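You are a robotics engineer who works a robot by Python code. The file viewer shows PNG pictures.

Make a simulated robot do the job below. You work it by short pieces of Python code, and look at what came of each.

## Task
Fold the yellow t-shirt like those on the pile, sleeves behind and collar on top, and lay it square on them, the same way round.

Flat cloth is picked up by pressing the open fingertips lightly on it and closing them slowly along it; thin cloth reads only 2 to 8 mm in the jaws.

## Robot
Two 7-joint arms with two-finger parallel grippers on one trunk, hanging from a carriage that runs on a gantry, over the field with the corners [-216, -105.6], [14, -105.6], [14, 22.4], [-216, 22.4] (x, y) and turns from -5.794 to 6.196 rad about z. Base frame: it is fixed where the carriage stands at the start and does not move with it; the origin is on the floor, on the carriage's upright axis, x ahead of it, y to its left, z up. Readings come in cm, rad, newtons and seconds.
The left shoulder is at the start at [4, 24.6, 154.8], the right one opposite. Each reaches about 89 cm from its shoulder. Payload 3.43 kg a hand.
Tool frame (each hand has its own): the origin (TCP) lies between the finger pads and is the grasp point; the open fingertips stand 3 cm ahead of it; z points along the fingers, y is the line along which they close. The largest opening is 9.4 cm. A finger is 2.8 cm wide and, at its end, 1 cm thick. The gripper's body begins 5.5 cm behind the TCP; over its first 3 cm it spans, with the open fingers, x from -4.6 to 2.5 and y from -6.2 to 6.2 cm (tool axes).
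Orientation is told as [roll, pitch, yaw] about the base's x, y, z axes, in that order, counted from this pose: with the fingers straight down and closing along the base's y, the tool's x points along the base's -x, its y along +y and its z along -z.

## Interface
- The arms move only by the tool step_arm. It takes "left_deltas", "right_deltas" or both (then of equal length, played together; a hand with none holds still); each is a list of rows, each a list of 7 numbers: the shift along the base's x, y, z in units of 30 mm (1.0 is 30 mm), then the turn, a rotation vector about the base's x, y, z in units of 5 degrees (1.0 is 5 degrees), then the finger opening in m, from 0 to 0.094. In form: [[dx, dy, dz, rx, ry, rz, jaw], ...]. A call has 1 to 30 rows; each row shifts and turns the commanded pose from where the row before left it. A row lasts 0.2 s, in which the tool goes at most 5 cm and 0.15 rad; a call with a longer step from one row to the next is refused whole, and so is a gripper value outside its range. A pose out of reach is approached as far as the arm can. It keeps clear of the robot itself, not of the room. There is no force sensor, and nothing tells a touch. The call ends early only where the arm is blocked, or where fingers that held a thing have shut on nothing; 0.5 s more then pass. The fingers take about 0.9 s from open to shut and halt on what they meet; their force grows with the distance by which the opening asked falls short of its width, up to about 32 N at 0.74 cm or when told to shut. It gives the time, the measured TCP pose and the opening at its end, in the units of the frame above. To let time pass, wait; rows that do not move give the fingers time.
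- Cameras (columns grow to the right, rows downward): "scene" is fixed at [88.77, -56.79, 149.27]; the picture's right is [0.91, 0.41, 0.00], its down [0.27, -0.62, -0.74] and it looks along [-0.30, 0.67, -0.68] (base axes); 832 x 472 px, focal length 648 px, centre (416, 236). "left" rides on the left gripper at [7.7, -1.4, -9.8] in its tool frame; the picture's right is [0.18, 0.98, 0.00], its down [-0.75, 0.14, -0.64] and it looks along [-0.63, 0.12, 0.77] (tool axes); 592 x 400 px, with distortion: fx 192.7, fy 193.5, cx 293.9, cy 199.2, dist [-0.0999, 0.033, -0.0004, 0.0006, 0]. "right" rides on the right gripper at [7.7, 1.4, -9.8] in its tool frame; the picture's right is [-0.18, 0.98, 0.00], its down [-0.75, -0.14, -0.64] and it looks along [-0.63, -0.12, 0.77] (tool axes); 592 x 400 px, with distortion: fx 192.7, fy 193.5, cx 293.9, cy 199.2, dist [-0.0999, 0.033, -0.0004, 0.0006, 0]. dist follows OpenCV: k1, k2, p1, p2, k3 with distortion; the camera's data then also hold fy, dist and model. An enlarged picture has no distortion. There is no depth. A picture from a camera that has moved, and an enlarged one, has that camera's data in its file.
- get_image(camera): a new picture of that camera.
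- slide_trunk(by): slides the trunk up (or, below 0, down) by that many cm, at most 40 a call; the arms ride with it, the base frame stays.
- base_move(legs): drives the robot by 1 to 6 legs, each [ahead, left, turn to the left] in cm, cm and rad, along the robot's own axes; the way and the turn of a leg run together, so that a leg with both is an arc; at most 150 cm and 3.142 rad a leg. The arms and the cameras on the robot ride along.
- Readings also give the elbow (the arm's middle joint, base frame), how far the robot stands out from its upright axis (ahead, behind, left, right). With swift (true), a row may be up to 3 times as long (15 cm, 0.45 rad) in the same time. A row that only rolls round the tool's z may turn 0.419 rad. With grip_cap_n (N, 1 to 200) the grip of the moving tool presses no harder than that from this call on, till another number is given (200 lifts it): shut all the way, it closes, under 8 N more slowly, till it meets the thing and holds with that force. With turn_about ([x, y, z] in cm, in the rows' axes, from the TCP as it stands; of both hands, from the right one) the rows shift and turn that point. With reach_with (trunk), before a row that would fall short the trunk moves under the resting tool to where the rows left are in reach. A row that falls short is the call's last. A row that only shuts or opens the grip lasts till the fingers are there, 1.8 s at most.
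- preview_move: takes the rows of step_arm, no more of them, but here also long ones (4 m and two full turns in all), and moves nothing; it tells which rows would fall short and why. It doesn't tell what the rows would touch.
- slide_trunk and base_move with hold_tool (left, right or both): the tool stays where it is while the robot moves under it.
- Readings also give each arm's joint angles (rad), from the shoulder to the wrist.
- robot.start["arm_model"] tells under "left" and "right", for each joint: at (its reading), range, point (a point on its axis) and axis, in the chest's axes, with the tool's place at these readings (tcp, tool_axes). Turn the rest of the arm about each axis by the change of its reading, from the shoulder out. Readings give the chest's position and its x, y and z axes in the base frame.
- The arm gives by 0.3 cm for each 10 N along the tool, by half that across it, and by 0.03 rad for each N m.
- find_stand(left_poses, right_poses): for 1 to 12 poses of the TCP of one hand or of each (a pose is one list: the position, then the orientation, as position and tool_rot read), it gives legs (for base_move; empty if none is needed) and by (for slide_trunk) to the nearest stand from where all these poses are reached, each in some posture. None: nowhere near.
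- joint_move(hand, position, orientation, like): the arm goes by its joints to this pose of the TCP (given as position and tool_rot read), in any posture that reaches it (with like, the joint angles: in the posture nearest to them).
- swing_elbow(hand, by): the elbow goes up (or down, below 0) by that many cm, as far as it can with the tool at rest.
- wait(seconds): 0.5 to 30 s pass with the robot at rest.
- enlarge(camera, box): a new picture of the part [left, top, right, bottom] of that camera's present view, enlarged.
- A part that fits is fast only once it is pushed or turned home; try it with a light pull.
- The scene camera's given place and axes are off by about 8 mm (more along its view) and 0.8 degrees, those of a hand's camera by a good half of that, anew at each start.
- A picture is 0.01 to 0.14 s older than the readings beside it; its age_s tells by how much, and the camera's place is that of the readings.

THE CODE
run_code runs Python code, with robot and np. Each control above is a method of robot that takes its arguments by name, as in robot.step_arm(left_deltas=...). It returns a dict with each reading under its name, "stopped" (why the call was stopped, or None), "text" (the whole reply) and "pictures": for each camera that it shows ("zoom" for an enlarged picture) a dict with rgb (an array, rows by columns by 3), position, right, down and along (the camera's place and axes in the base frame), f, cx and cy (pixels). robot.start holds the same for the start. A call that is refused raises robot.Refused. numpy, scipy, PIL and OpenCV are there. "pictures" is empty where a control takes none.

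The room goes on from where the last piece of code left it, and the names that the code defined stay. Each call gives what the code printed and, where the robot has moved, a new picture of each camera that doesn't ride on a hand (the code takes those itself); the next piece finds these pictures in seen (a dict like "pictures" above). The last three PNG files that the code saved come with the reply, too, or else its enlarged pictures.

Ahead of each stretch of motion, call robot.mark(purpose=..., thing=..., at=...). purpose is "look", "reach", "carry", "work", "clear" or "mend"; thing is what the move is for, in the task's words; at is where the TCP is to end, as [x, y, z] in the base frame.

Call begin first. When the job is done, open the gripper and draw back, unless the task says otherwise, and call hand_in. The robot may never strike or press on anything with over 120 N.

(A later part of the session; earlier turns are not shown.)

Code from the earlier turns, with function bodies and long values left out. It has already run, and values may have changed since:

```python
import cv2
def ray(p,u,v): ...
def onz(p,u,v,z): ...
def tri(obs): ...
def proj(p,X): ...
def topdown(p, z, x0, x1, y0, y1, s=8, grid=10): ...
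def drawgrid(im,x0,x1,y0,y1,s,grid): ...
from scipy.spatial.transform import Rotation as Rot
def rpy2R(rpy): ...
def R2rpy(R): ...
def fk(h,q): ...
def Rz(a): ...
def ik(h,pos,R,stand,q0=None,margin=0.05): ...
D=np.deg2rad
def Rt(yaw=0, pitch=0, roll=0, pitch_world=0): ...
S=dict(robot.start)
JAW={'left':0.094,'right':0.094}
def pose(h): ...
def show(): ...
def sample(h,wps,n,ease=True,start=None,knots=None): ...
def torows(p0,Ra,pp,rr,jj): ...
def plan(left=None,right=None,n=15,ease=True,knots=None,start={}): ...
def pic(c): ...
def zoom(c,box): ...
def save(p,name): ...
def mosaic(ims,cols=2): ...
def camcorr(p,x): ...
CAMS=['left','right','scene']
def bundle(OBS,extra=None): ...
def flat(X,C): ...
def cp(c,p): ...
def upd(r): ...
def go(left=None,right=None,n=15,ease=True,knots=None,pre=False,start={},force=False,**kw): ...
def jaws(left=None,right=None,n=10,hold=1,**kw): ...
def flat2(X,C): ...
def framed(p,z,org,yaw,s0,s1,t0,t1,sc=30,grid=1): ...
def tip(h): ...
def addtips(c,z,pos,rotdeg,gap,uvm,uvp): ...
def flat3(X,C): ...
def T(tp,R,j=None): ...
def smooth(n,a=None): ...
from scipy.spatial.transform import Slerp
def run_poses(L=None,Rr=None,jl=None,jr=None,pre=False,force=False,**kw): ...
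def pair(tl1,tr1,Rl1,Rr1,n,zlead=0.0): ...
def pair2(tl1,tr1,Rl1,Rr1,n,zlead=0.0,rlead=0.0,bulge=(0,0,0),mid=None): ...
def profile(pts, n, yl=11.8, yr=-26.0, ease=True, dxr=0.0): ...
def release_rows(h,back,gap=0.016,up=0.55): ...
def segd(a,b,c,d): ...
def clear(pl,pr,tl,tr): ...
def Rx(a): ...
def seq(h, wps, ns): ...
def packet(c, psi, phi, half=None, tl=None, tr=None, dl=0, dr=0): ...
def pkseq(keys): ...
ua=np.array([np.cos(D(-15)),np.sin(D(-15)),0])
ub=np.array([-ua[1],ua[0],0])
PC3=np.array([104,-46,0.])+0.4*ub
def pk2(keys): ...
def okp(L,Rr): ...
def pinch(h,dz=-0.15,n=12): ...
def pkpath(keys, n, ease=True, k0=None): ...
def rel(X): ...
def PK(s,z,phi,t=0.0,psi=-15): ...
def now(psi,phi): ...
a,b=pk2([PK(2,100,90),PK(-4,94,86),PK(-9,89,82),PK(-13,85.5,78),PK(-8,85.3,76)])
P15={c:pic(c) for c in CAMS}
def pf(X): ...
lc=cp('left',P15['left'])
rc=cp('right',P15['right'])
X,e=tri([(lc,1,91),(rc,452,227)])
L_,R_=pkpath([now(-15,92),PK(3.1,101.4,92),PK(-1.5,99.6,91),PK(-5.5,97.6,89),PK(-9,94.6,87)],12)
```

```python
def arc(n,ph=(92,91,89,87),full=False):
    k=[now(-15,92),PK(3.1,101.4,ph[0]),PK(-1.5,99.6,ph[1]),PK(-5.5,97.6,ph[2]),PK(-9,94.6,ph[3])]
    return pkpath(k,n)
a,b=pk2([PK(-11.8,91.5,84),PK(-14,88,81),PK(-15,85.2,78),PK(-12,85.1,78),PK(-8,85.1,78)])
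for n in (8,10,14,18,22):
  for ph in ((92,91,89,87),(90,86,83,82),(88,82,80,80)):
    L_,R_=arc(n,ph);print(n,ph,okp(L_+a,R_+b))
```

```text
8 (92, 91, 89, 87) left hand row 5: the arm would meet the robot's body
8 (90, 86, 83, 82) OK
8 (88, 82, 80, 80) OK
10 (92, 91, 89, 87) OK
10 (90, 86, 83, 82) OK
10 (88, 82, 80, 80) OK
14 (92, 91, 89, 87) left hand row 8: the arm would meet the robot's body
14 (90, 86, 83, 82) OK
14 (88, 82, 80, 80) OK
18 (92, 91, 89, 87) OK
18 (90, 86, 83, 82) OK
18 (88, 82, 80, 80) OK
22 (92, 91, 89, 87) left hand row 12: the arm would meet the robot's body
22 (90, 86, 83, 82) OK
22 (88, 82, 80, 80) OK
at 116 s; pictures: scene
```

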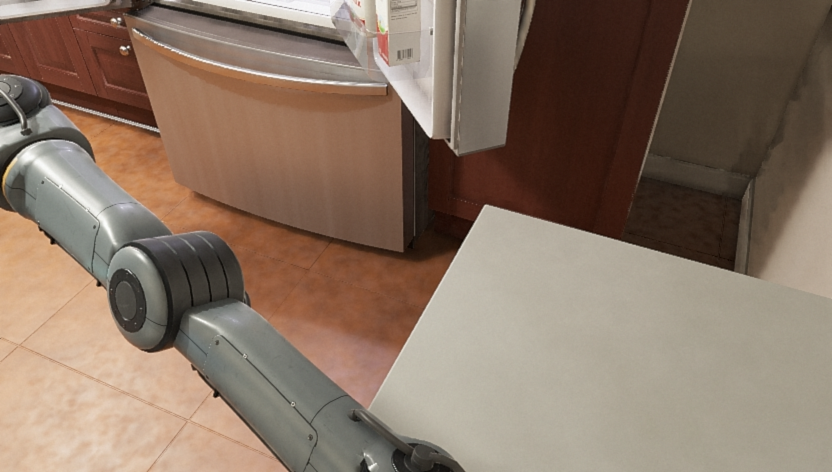

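```python
L_,R_=arc(14,(90,85,82,81))
robot.mark(purpose='carry',thing='folded yellow t-shirt',at=list(R_[-1][0]))
run_poses(L_,R_);show();print(pf(tip('left')),pf(tip('right')))
P16={c:pic(c) for c in CAMS}
save(mosaic([P16['left'],P16['right']]),'a.png')
save(mosaic([zoom('left',[90,40,330,260]),zoom('right',[260,0,500,240])]),'b.png')
```

```text
left [94.24, -37.24, 94.97] [ 81.4   1.  -97.1] gap 0.8 q [0.705, -0.213, -0.143, 1.309, 0.276, -0.586, -1.777] elbow [43.1, -26.6, 84.6]
right [90.89, -49.11, 95.04] [-81.3  -2.5  90.9] gap 0.8 q [1.286, 0.288, -1.435, 1.288, 0.117, -0.866, -0.204] elbow [46.9, -75.5, 98.8]
t 120.3 base [13.65, -40.73, -0.098] chest [13.85, -40.95, 107.75]
[-8.8  5.9 94.5] [-9.  -6.  94.6]
at 120 s; pictures: scene, a.png, b.png
```

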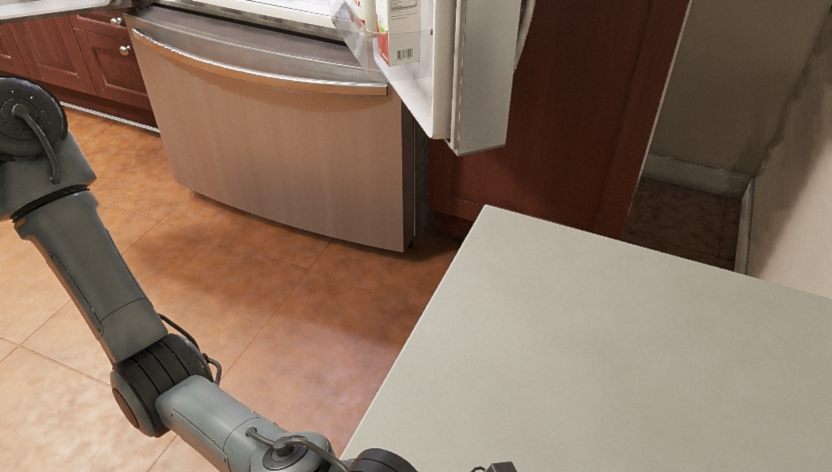

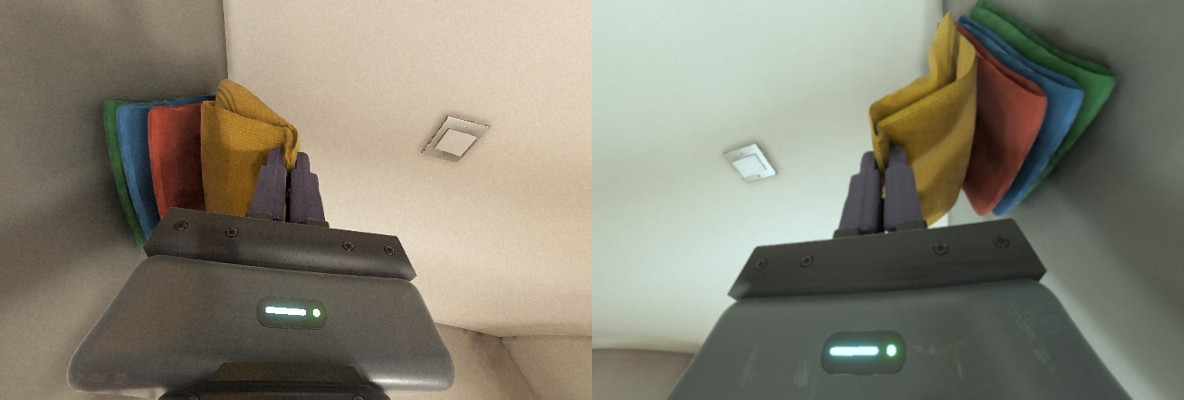

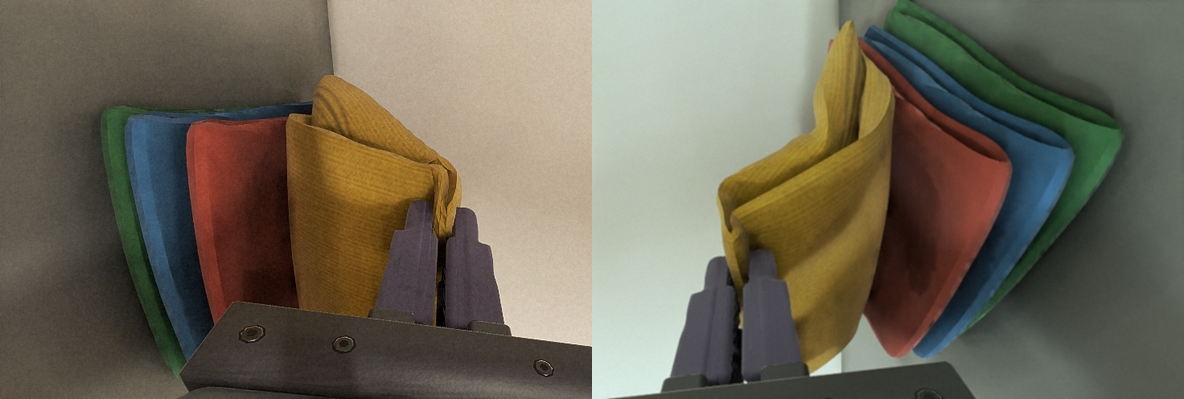

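```python
ZA=zoom('left',[90,40,330,260]);ZB=zoom('right',[260,0,500,240])
X,e=tri([(cp('left',ZA),189,125),(cp('right',ZB),307,356)]);print('red near left',pf(X),np.round(e,2))
print('red near right',[pf(onz(cp('right',ZB),415,162,z)) for z in (82.3,83)])
L_,R_=pkpath([now(-15,81),PK(-12,91.2,80),PK(-14.1,87.8,79),PK(-14.9,85.2,78)],9)
robot.mark(purpose='carry',thing='folded yellow t-shirt',at=list(R_[-1][0]))
run_poses(L_,R_);show();print(pf(tip('left')),pf(tip('right')))
P17={c:pic(c) for c in CAMS}
save(mosaic([P17['left'],P17['right']]),'a.png')
ZA2=zoom('left',[180,40,360,200]);ZB2=zoom('right',[230,10,410,190])
save(mosaic([ZA2,ZB2]),'b.png')
```

```text
red near left [-9.2  8.3 83.4] [0.08 0.08]
red near right [array([-8.2, -7.6, 82.3]), array([-8.8, -8.1, 83. ])]
left [88.29, -35.71, 85.85] [ 78.3   1.9 -97.2] gap 0.8 q [0.454, -0.12, -0.246, 1.496, 0.295, -0.585, -1.717] elbow [37.0, -23.3, 78.9]
right [85.2, -47.58, 85.8] [-78.5  -3.5  90.7] gap 0.8 q [1.19, 0.321, -1.599, 1.414, 0.332, -0.951, -0.23] elbow [45.4, -76.5, 95.3]
t 122.6 base [13.66, -40.73, -0.098] chest [13.86, -40.96, 107.71]
[-14.9   5.9  85.2] [-14.9  -6.   85.2]
at 123 s; pictures: scene, a.png, b.png
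```

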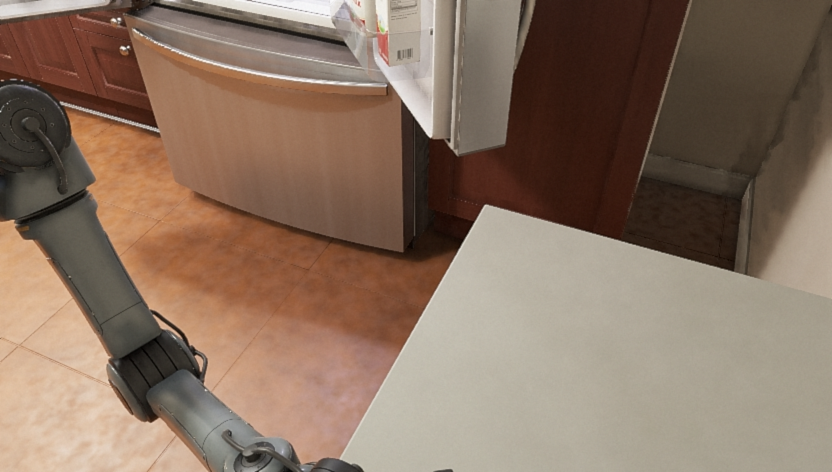

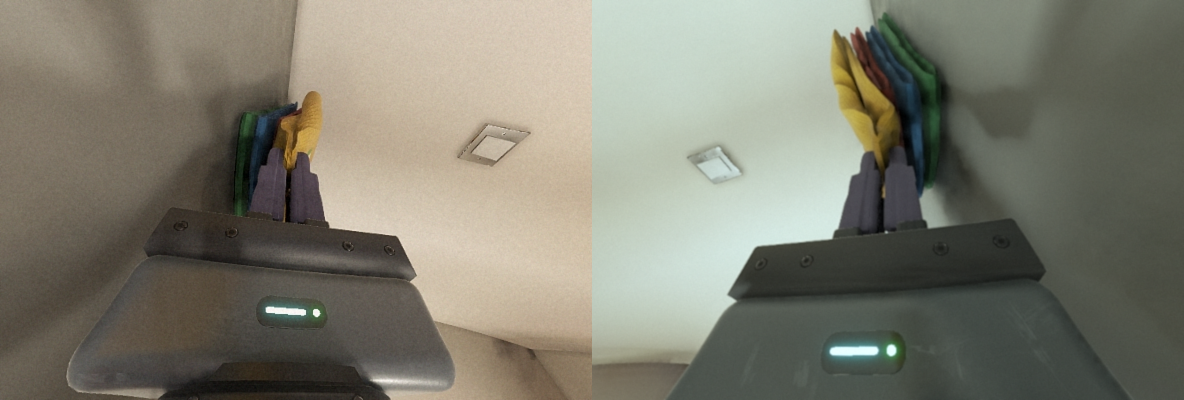

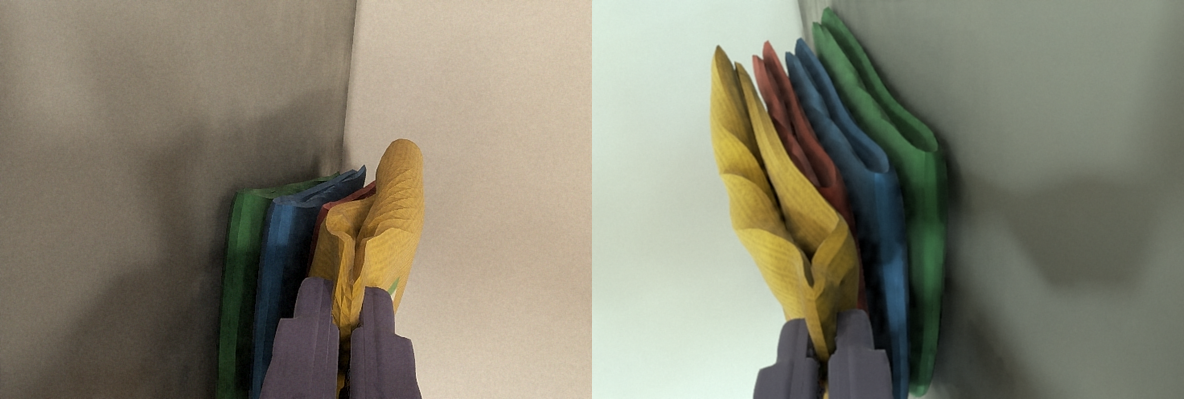

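```python
def ons(p,u,v,s_):
    o,d=ray(p,u,v);return o+d*(s_-(o-PC3)@ua)/(d@ua)
print('yellow far left',[pf(ons(cp('left',ZA2),403,140,s_)) for s_ in (1,3)],'blue',pf(ons(cp('left',ZA2),365,166,10)))
print('yellow far right',[pf(ons(cp('right',ZB2),126,45,s_)) for s_ in (2,4)],'hem',pf(ons(cp('right',ZB2),146,62,4)),'red',pf(ons(cp('right',ZB2),163,56,10)))
L_,R_=pkpath([now(-15,78),PK(-13.2,85.6,78),PK(-11.3,85.7,78)],7)
robot.mark(purpose='carry',thing='folded yellow t-shirt',at=list(R_[-1][0]))
run_poses(L_,R_);show();print(pf(tip('left')),pf(tip('right')))
ZA3=zoom('left',[180,40,360,200]);ZB3=zoom('right',[230,10,410,190])
save(mosaic([ZA2,ZB2,ZA3,ZB3]),'b.png')
```

```text
yellow far left [array([ 1. , 11.2, 84.7]), array([ 3. , 11.2, 84.5])] blue [10.   8.7 81.3]
yellow far right [array([  2. , -11. ,  85.8]), array([  4. , -10.6,  85.8])] hem [ 4.  -9.7 85. ] red [10.  -8.4 83.6]
left [91.76, -36.62, 86.34] [ 77.8   1.7 -97.2] gap 0.79 q [0.564, -0.148, -0.213, 1.337, 0.272, -0.546, -1.703] elbow [40.0, -24.4, 81.1]
right [88.74, -48.46, 86.29] [-78.4  -3.5  90.7] gap 0.79 q [1.203, 0.279, -1.553, 1.274, 0.243, -0.859, -0.182] elbow [46.0, -75.1, 95.8]
t 124.4 base [13.65, -40.73, -0.098] chest [13.84, -40.95, 107.75]
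[-11.3   5.9  85.7] [-11.3  -5.9  85.7]
at 124 s; pictures: scene, b.png
```

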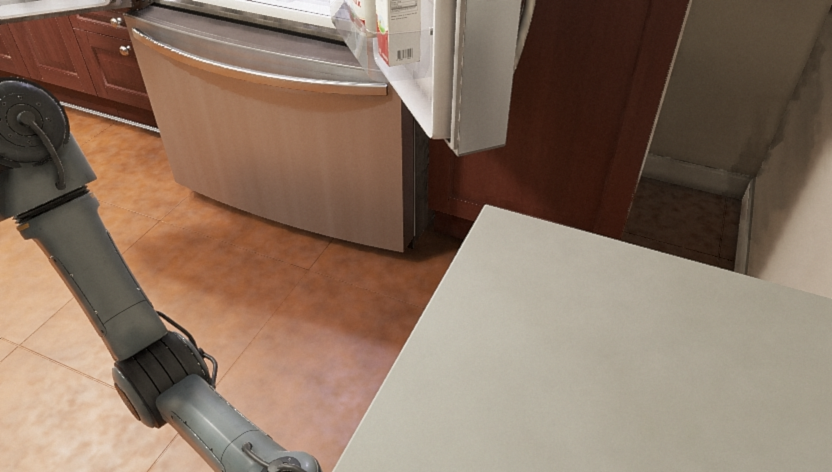

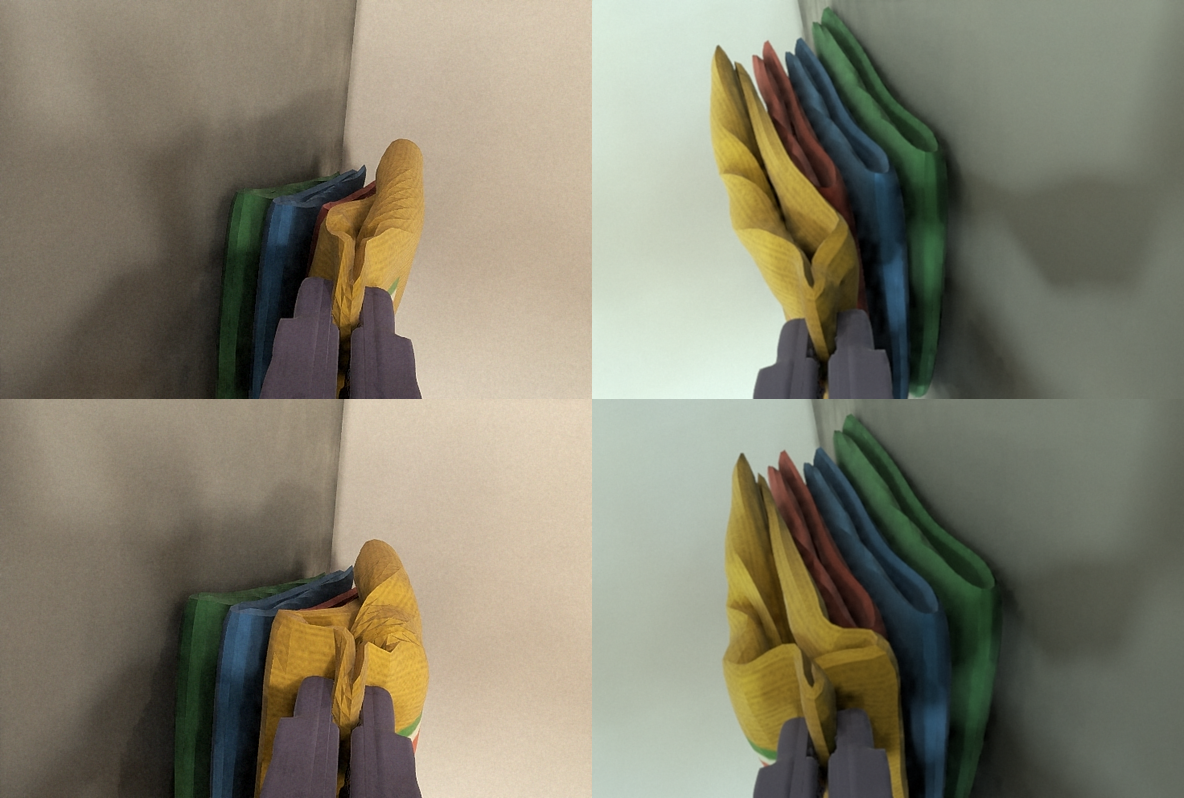

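```python
ZA4=zoom('left',[235,75,345,185]);ZB4=zoom('right',[240,15,370,165])
def rotv(z,k): return np.ascontiguousarray(np.rot90(z['rgb'],k))
save(cv2.resize(mosaic([rotv(ZA4,1),rotv(ZB4,-1)]),None,fx=1.4,fy=1.4,interpolation=cv2.INTER_CUBIC),'a.png')
for nm,o in {'shR':[(cp('right',ZB2),126,45),(cp('right',ZB3),149,55),(cp('right',ZB),258,21)],'hemR':[(cp('right',ZB2),146,62),(cp('right',ZB3),168,74),(cp('right',ZB),269,36)],
  'redR':[(cp('right',ZB2),163,56),(cp('right',ZB3),180,66),(cp('right',ZB),238,40)],'shL':[(cp('left',ZA2),403,140),(cp('left',ZA3),376,141),(cp('left',ZA),328,75)]}.items():
    X,e=tri(o);print(nm,pf(X),np.round(e,2),[pf(ons(*oo,4)).tolist() for oo in o])
print(pf(ZA3['position']),pf(ZB3['position']))
```

```text
shR [  1.9 -11.1  85.7] [0.17 0.17 0.05] [[4.0, -10.6, 85.8], [4.0, -10.7, 85.4], [4.0, -10.6, 84.8]]
hemR [  1.8 -10.3  85. ] [0.15 0.1  0.1 ] [[4.0, -9.7, 85.0], [4.0, -9.8, 84.8], [4.0, -9.8, 84.0]]
redR [10.2 -8.3 83.6] [0.07 0.07 0.01] [[4.0, -9.7, 84.0], [4.0, -9.9, 84.1], [4.0, -10.1, 86.0]]
shL [ 1.8 11.  84.3] [0.39 0.41 0.19] [[4.0, 11.1, 84.4], [4.0, 10.9, 83.5], [4.0, 10.7, 83.3]]
[-25.   11.8  87.2] [-21.6 -16.8  86.4]
at 124 s; pictures: a.png
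```

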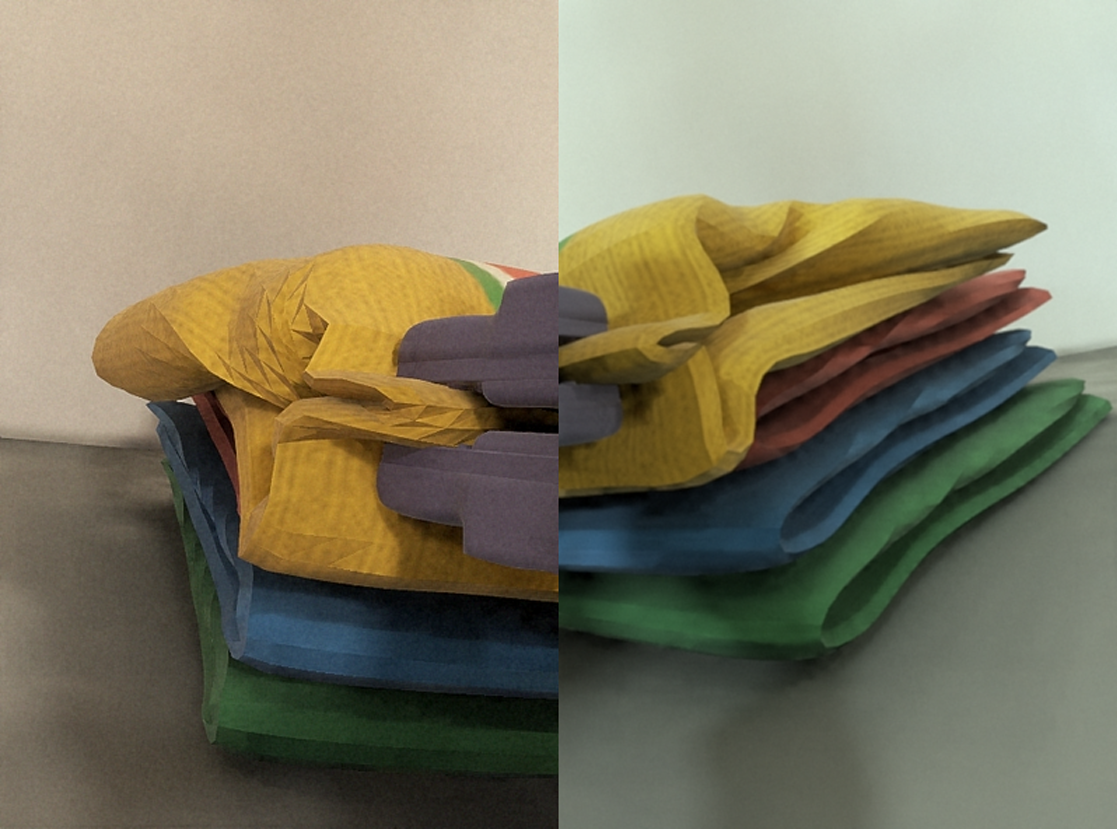

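```python
def HP(h,s_,t_,z,phi,toe,psi=-15,j=None):
    G=Rz(D(psi+90))@Rx(-phi)
    R=G@(Rt(-179.99,pitch_world=toe) if h=='left' else Rt(0,toe))
    return T(PC3+s_*ua+t_*ub+[0,0,z],R,j)
# left 'toe' is measured outward in the old frame; find which sign swings the wrist outward
for toe in (8,26):
    w=HP('left',-17,5.9,85.6,80,toe);print(toe,pf(w[0]-19*w[1][:,2]))
for toe in (16,8):
    w=HP('right',-11.5,0.5,85.2,82,toe);print(toe,pf(w[0]-19*w[1][:,2]))
print(pf(pose('left')[0]-19*pose('left')[1][:,2]),pf(pose('right')[0]-19*pose('right')[1][:,2]))
```

```text
8 [-38.5   2.8  89.4]
26 [-36.5  -3.7  89. ]
16 [-32.4  -5.6  88.1]
8 [-33.1  -2.6  88.2]
[-32.6   2.8  90.4] [-32.  -12.   90.1]
at 124 s; pictures: none, as the robot has not moved
```

```python
robot.mark(purpose='mend',thing='folded yellow t-shirt',at=list(HP('right',-17,-5.8,85.7,80,25)[0]))
go(left=[HP('left',-17,6.0,85.7,80,6,j=0.0)],right=[HP('right',-17,-5.8,85.7,80,25,j=0.0)],n=8);show()
ZA5=zoom('left',[235,75,345,185]);ZB5=zoom('right',[240,5,370,165])
save(cv2.resize(mosaic([rotv(ZA5,1),rotv(ZB5,-1)]),None,fx=1.4,fy=1.4,interpolation=cv2.INTER_CUBIC),'a.png')
a=seq('left',[HP('left',-17,3,85.5,81,-4),HP('left',-16.5,-0.3,85.4,82,-12),HP('left',-11.3,-0.3,85.3,82,-12)],[3,3,4])
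run_poses(a,None,0.05,pre=True)
```

```text
left [86.32, -34.9, 86.23] [ 80.1   0.9 -99.1] gap 0.8 q [0.382, -0.101, -0.223, 1.597, 0.218, -0.585, -1.684] elbow [35.1, -22.4, 77.7]
right [83.29, -47.31, 86.14] [-81.   -3.8  99.6] gap 0.8 q [1.196, 0.412, -1.639, 1.515, 0.365, -0.806, -0.248] elbow [44.3, -79.3, 95.7]
t 126.6 base [13.65, -40.73, -0.098] chest [13.85, -40.95, 107.74]
left_deltas max step 1.3 0.058
every row is in reach
at 127 s; pictures: scene, a.png
```

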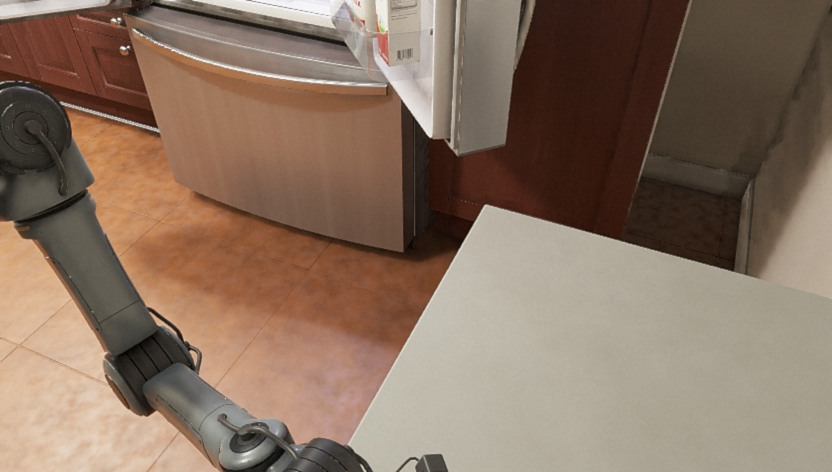

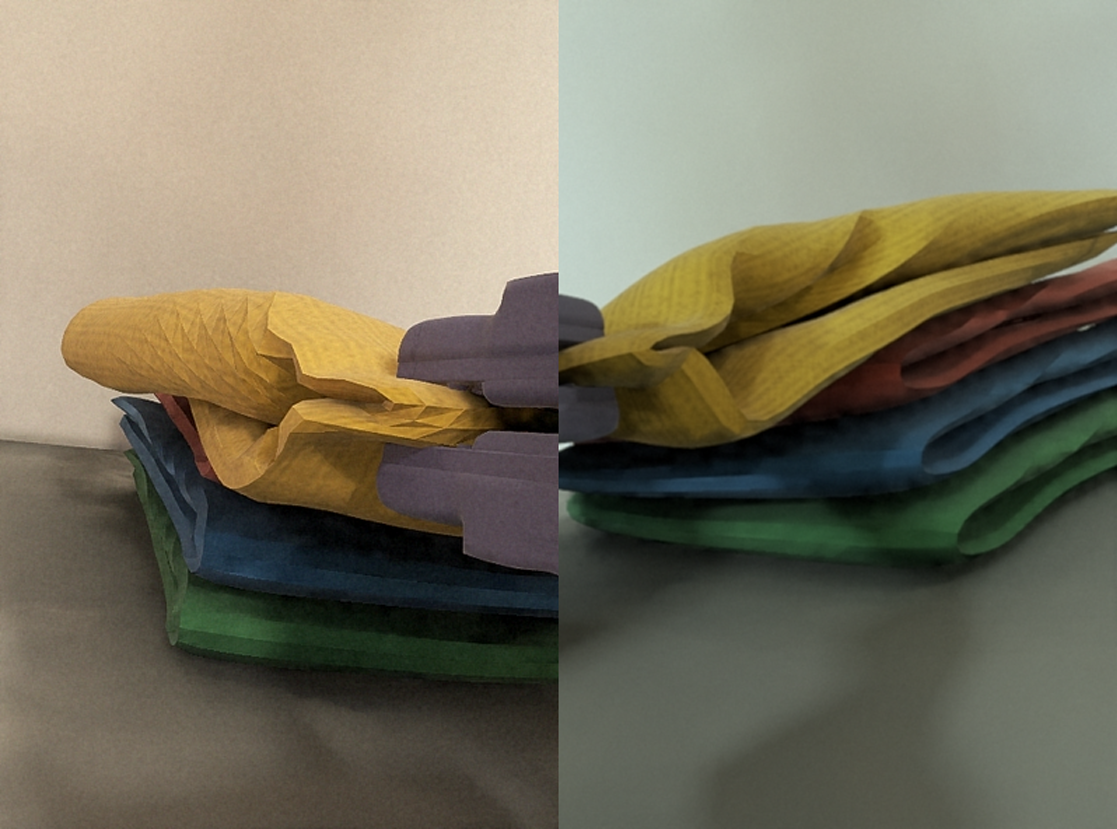

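```python
W=seq('left',[HP('left',-17,6.0,85.6,80,6),HP('left',-16.6,5.2,85.4,80,4),HP('left',-16.3,2.5,85.3,81,-4),HP('left',-16.0,-0.2,85.2,82,-12)],[3,2,2,3])
J=[0.02,0.035,0.04,0.04,0.042,0.045,0.048,0.05,0.052,0.055]
robot.mark(purpose='mend',thing='folded yellow t-shirt',at=list(W[-1][0]))
run_poses(W,None,J);show()
ZA6=zoom('left',[205,55,375,225]);ZB6=zoom('right',[220,5,400,205])
save(cv2.resize(mosaic([rotv(ZA6,1),rotv(ZB6,-1)]),None,fx=1.4,fy=1.4,interpolation=cv2.INTER_CUBIC),'a.png')
```

```text
left [85.98, -40.29, 85.54] [  82.2   -1.8 -116.9] gap 5.5 q [0.412, -0.082, -0.131, 1.522, -0.253, -0.501, -1.47] elbow [36.1, -21.5, 78.1]
right [83.31, -47.3, 86.14] [-81.   -3.8  99.6] gap 0.8 q [1.196, 0.412, -1.641, 1.515, 0.365, -0.806, -0.248] elbow [44.3, -79.3, 95.7]
t 129.8 base [13.66, -40.73, -0.098] chest [13.87, -40.94, 107.75]
at 130 s; pictures: scene, a.png
```

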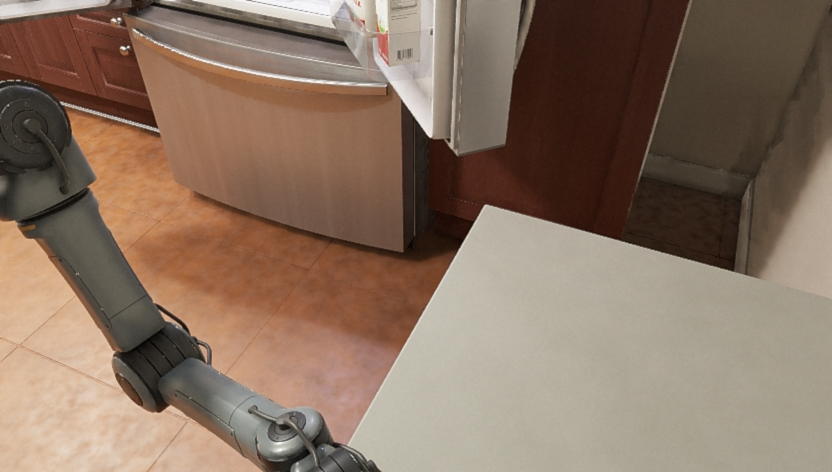

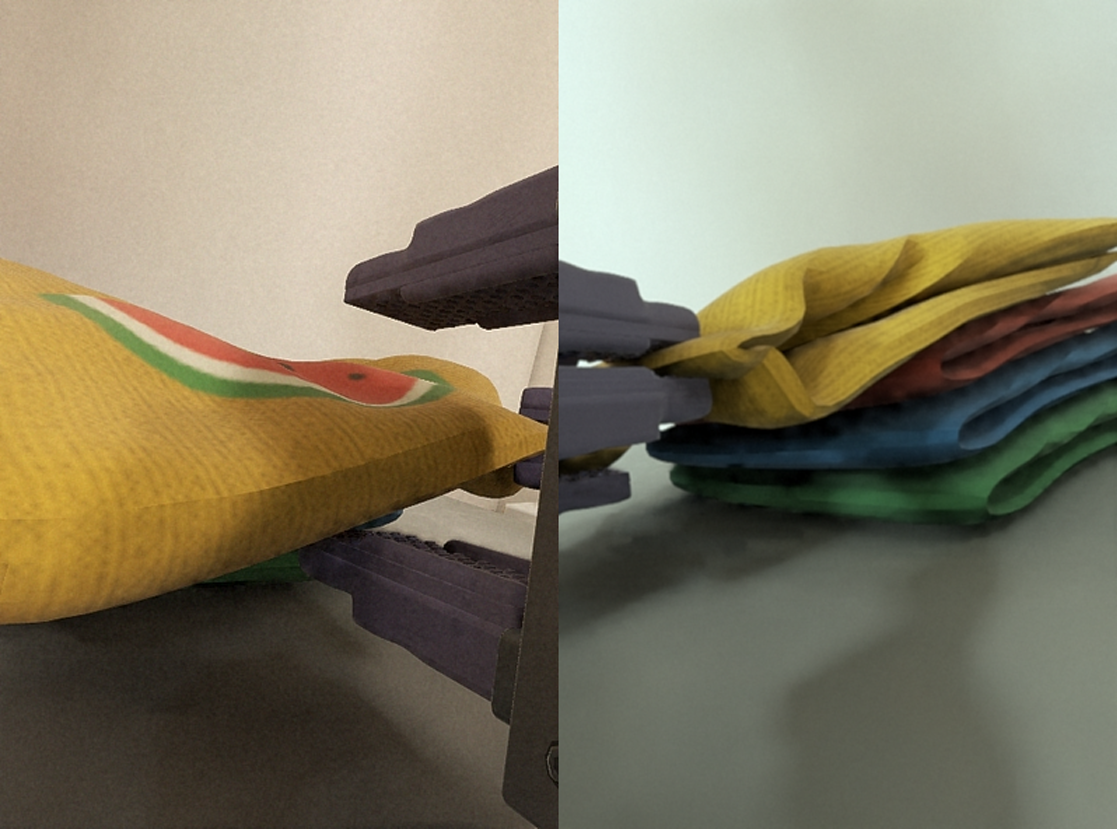

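```python
w=HP('left',-11.5,-1.0,85.0,82,-12)
robot.mark(purpose='mend',thing='folded yellow t-shirt',at=list(w[0]))
go(left=[(w[0],w[1],0.06)],n=7)
ZA7=zoom('left',[205,55,375,225])
jaws(left=0.0,n=3,hold=0);show()
P18={c:pic(c) for c in CAMS}
ZA8=zoom('left',[205,55,375,225])
save(cv2.resize(mosaic([rotv(ZA7,1),rotv(ZA8,1)]),None,fx=1.4,fy=1.4,interpolation=cv2.INTER_CUBIC),'a.png')
save(mosaic([rotv(P18['left'],1),rotv(P18['right'],-1)]),'b.png')
```

```text
left [90.07, -42.33, 85.45] [  82.2   -1.8 -117. ] gap 0.9 q [0.543, -0.112, -0.134, 1.312, -0.223, -0.429, -1.501] elbow [39.7, -22.9, 80.5]
right [83.3, -47.31, 86.14] [-81.   -3.8  99.6] gap 0.8 q [1.196, 0.412, -1.639, 1.515, 0.363, -0.806, -0.248] elbow [44.3, -79.3, 95.7]
t 133.5 base [13.65, -40.73, -0.098] chest [13.86, -40.95, 107.71]
at 134 s; pictures: scene, a.png, b.png
```

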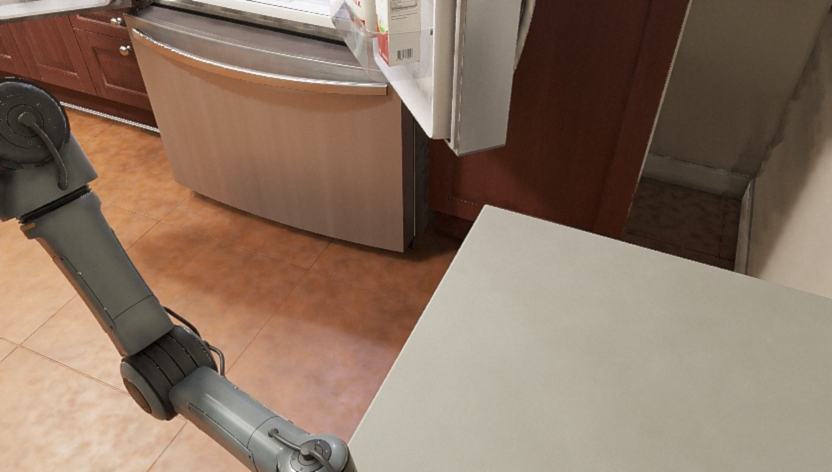

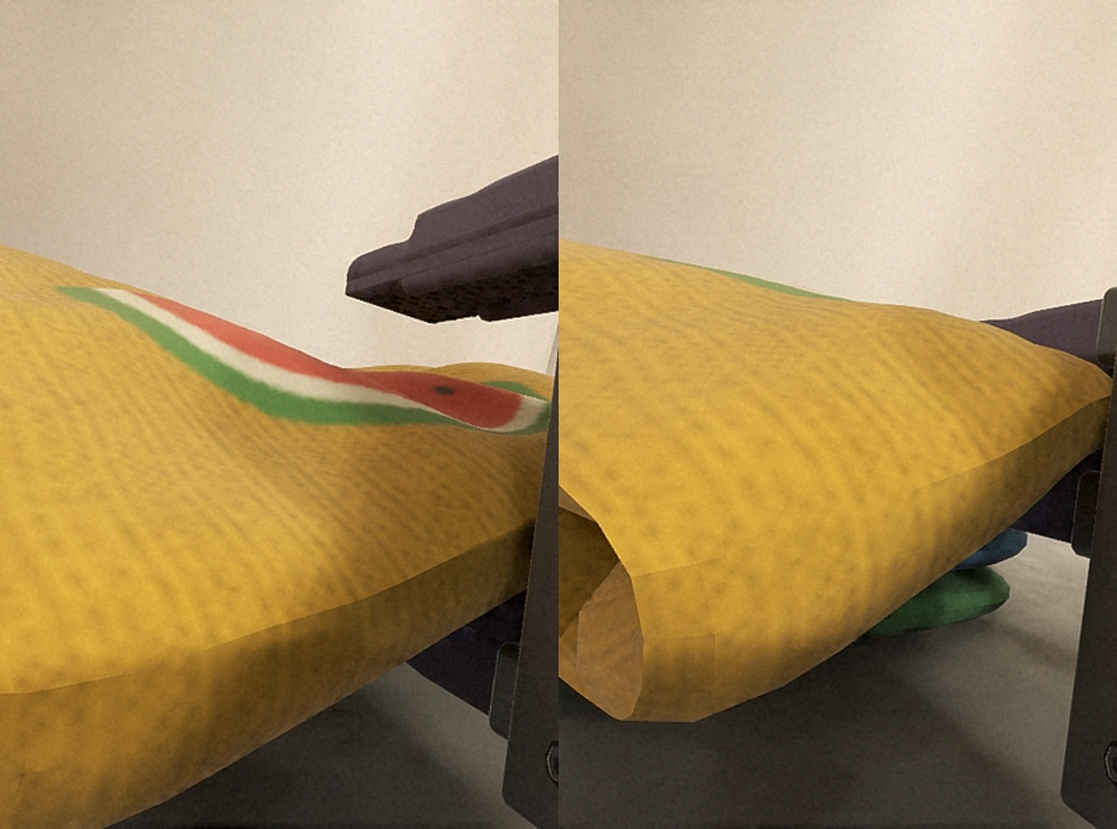

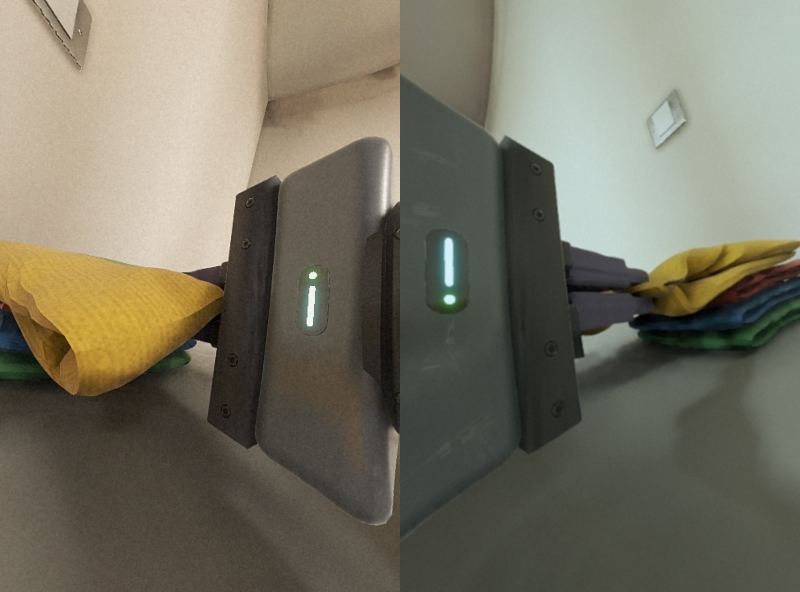

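```python
def aim(pos,target,xdir,off=0):
    z=np.array(target,float)-np.array(pos,float);z/=np.linalg.norm(z)
    x=np.array(xdir,float);x-=z*(x@z);x/=np.linalg.norm(x);y=np.cross(z,x)
    return Rot.from_rotvec(y*D(off)).as_matrix()@np.stack([x,y,z],1)
p,R=pose('right')
lookp=np.array([80,-61,107.]);Rl=aim(lookp,(95,-44,85),(0.3,-1,0),off=22)
print(Rl.round(2))
wp=[(p-0.1*R[:,2],R,0.035),(p-4.5*R[:,2]+[0,-1,0.3],R,0.04),(np.array([78,-57,95.]),Slerp([0,1],Rot.from_matrix([R,Rl]))(0.45).as_matrix(),0.07),(lookp,Rl,0.094)]
go(right=wp,n=18,knots=[0.16,0.36,0.68,1],pre=True)
```

```text
[[ 0.29 -0.72  0.63]
 [-0.96 -0.22  0.19]
 [-0.   -0.66 -0.75]]
right_deltas max step 2.77 0.082
every row is in reach
at 137 s; pictures: scene
```

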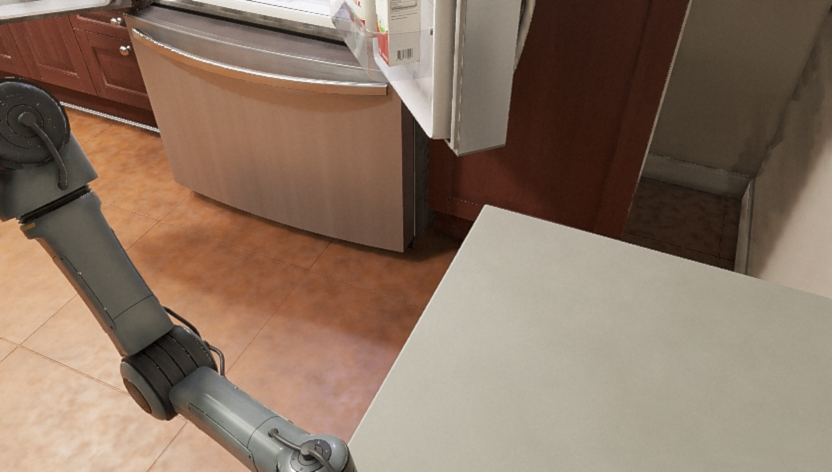

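```python
robot.mark(purpose='clear',thing='folded yellow t-shirt',at=list(lookp))
JAW['right']=0.035
a=plan(right=wp[1:],n=15,knots=[0.22,0.62,1])
a['right_deltas']=[[0,0,0,0,0,0,0.035]]+a['right_deltas']
t=robot.preview_move(**a)['text'];print(t)
if 'every row' in t:
    upd(robot.step_arm(**a));JAW['right']=0.094;show()
    P19=pic('right');save(P19,'a.png')
    uv=proj(cp('right',P19),[PC3+s_*ua+t_*ub+[0,0,85] for s_ in (-22,13) for t_ in (-13,13)])[0]
    box=[max(0,int(uv[:,0].min())),max(0,int(uv[:,1].min())),min(592,int(uv[:,0].max())),min(400,int(uv[:,1].max()))]
    Z19=zoom('right',box);save(Z19,'b.png')
    save(framed(cp('right',Z19),85.5,PC3,-15,-24,14,-15,15,sc=20,grid=2),'c.png')
```

```text
every row is in reach
left [90.07, -42.34, 85.44] [  82.2   -1.8 -117. ] gap 0.9 q [0.543, -0.112, -0.134, 1.312, -0.223, -0.429, -1.501] elbow [39.7, -22.9, 80.5]
right [79.91, -60.99, 107.05] [-41.2  -0.2 106.7] gap 9.4 q [1.813, 0.538, -1.316, 1.367, -1.333, -0.182, 0.426] elbow [43.5, -83.3, 115.8]
t 140.8 base [13.65, -40.73, -0.098] chest [13.86, -40.96, 107.71]
at 141 s; pictures: scene, a.png, b.png, c.png
```

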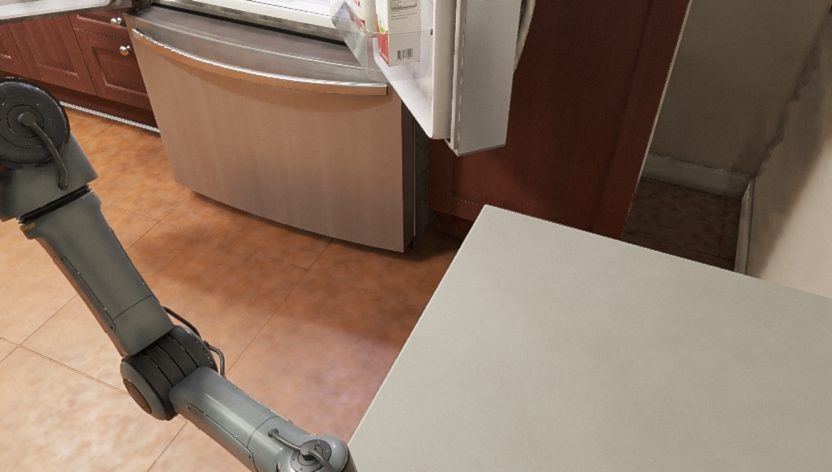

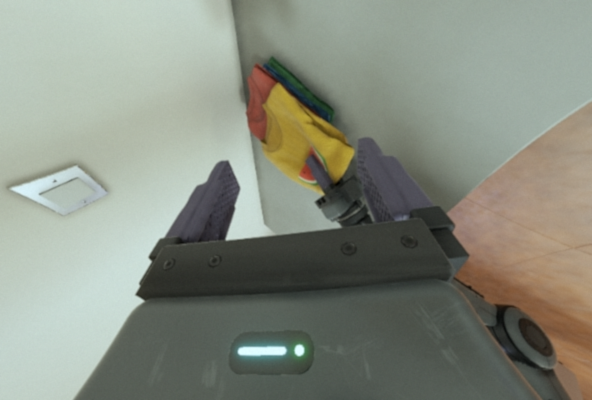

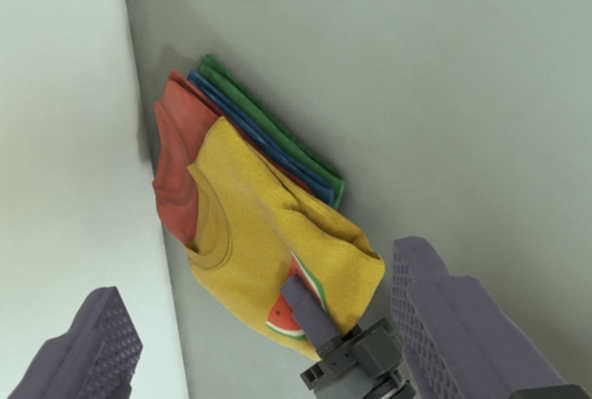

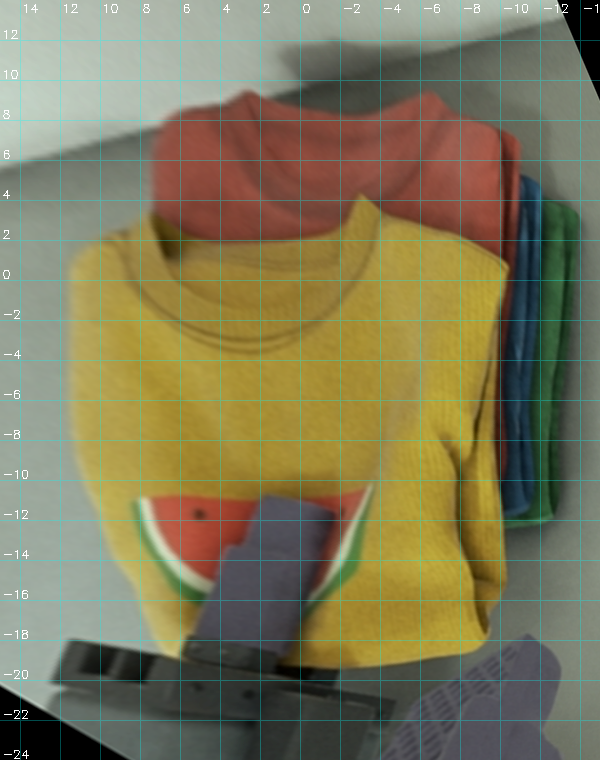

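```python
ql=np.array(S['left_joint angles'])
for th in (-45,-52,-60):
  for yb in (-48,-54):
    for cz in (112,):
      st=(13.85,yb,D(th),cz);o=[];q=ql
      for k in [(-11.5,85,82),(-6,95,60),(3,100,42),(12,99.5,38),(11,96,40),(4,90,58),(-2.5,85.3,78)]:
        w=HP('left',k[0],-1,k[1],k[2],-12);q,e,pts=ik('left',w[0],w[1],st,q0=q);o.append((round(float(e),1),round(float(q[3]),2),pts[3].round(0).tolist()))
      print(th,yb,cz,o)
parkp=np.array([58,-60,114.]);Rp=aim(parkp,parkp+[1,0.25,-0.35],(0,-1,0))
go(right=[(parkp,Rp,0.094)],n=10,pre=True)
```

```text
-45 -48 112 [(0.0, 1.88, [40.0, -25.0, 80.0]), (0.0, 1.74, [57.0, -24.0, 88.0]), (0.0, 0.94, [67.0, -32.0, 103.0]), (0.1, 0.18, [68.0, -37.0, 114.0]), (0.0, 0.08, [68.0, -38.0, 115.0]), (9.1, 0.08, [68.0, -35.0, 111.0]), (0.0, 1.55, [49.0, -45.0, 84.0])]
-45 -54 112 [(0.0, 1.86, [39.0, -29.0, 80.0]), (0.0, 1.73, [55.0, -24.0, 90.0]), (0.0, 0.93, [66.0, -32.0, 105.0]), (0.0, 0.21, [68.0, -40.0, 113.0]), (0.0, 0.42, [68.0, -38.0, 108.0]), (0.0, 1.26, [60.0, -34.0, 90.0]), (0.0, 1.56, [48.0, -35.0, 81.0])]
-52 -48 112 [(0.0, 1.93, [40.0, -24.0, 80.0]), (0.0, 1.81, [57.0, -21.0, 90.0]), (0.0, 1.05, [68.0, -28.0, 105.0]), (0.0, 0.3, [70.0, -36.0, 112.0]), (0.0, 0.5, [69.0, -35.0, 107.0]), (0.0, 1.35, [61.0, -30.0, 90.0]), (0.0, 1.65, [49.0, -30.0, 81.0])]
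-52 -54 112 [(0.0, 1.9, [39.0, -27.0, 82.0]), (0.0, 1.81, [55.0, -20.0, 94.0]), (0.0, 1.19, [65.0, -24.0, 114.0]), (0.0, 0.44, [69.0, -40.0, 119.0]), (0.0, 0.7, [68.0, -35.0, 118.0]), (0.0, 1.42, [62.0, -20.0, 109.0]), (0.0, 1.65, [55.0, -16.0, 102.0])]
-60 -48 112 [(0.0, 1.97, [40.0, -22.0, 83.0]), (0.0, 1.88, [56.0, -18.0, 93.0]), (0.0, 1.23, [67.0, -23.0, 110.0]), (0.0, 0.55, [70.0, -36.0, 119.0]), (0.0, 0.78, [70.0, -31.0, 118.0]), (0.0, 1.49, [63.0, -18.0, 105.0]), (0.0, 1.72, [55.0, -14.0, 98.0])]
-60 -54 112 [(0.0, 1.92, [39.0, -27.0, 83.0]), (0.0, 1.85, [54.0, -21.0, 95.0]), (0.0, 1.19, [66.0, -27.0, 109.0]), (0.0, 0.42, [70.0, -41.0, 118.0]), (0.0, 0.7, [69.0, -35.0, 116.0]), (0.0, 1.46, [60.0, -22.0, 103.0]), (0.0, 1.69, [51.0, -19.0, 95.0])]
right_deltas max step 3.07 0.071
every row is in reach
at 141 s; pictures: scene
```

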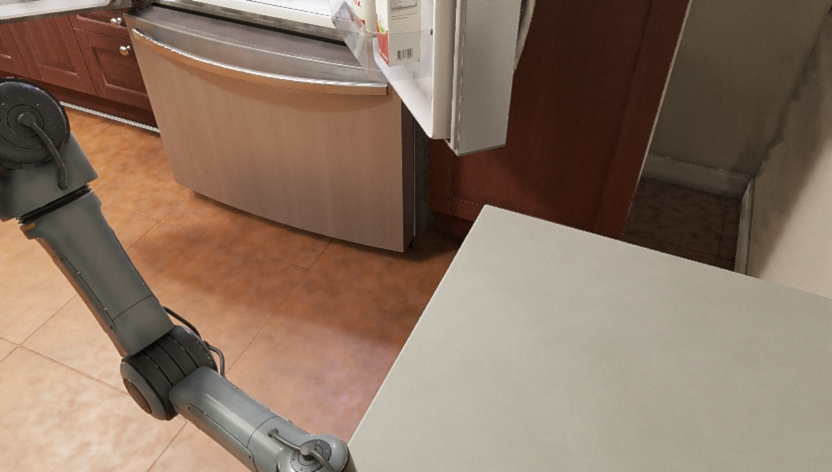

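```python
parkp=np.array([60,-54,114.]);Rp=aim(parkp,parkp+[np.cos(D(56)),np.sin(D(56)),-0.27],(0.8,-0.6,0))
robot.mark(purpose='clear',thing='folded yellow t-shirt',at=list(parkp))
go(right=[(parkp,Rp,0.094)],n=10);show()
robot.mark(purpose='carry',thing='folded yellow t-shirt',at=list(pose('left')[0]))
# leg along the robot's own axes: the way runs with the turn, so aim by the mean heading
th0=S['robot x, y, heading'][2];dth=D(-52)-th0;dw=np.array([0.2,-9.0]);m=th0+dth/2;k=(dth/2)/np.sin(dth/2)
leg=[k*(dw[0]*np.cos(m)+dw[1]*np.sin(m)),k*(-dw[0]*np.sin(m)+dw[1]*np.cos(m)),dth];print(leg)
upd(robot.base_move(legs=[[float(x) for x in leg]],hold_tool='left'));show();print(pf(tip('left')))
save(mosaic([pic('left'),pic('right')]),'a.png')
```

```text
left [90.1, -42.3, 85.44] [  82.2   -1.8 -117. ] gap 0.9 q [0.545, -0.112, -0.133, 1.311, -0.223, -0.428, -1.501] elbow [39.7, -22.9, 80.6]
right [60.03, -54.04, 114.09] [-74.8  -0.7 146.1] gap 9.4 q [1.522, 1.096, -1.011, 2.218, -0.686, 0.096, 0.281] elbow [30.6, -96.3, 108.5]
t 143.2 base [13.65, -40.73, -0.098] chest [13.85, -40.96, 107.74]
[np.float64(4.637677993010949), np.float64(-8.006686122063277), np.float64(-0.8095712110370514)]
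left [89.4, -43.94, 85.42] [  82.2   -1.8 -118.2] gap 0.9 q [-0.253, 0.271, 0.958, 2.0, -0.567, -0.389, -0.963] elbow [40.7, -26.3, 76.3]
right [34.58, -92.81, 114.07] [-74.8  -0.7  98.3] gap 9.4 q [1.522, 1.096, -1.012, 2.218, -0.686, 0.096, 0.281] elbow [-16.6, -99.4, 108.5]
t 150.6 base [13.56, -49.89, -0.928] chest [13.14, -49.83, 107.75]
[-11.7  -2.9  85. ]
at 151 s; pictures: scene, a.png
```

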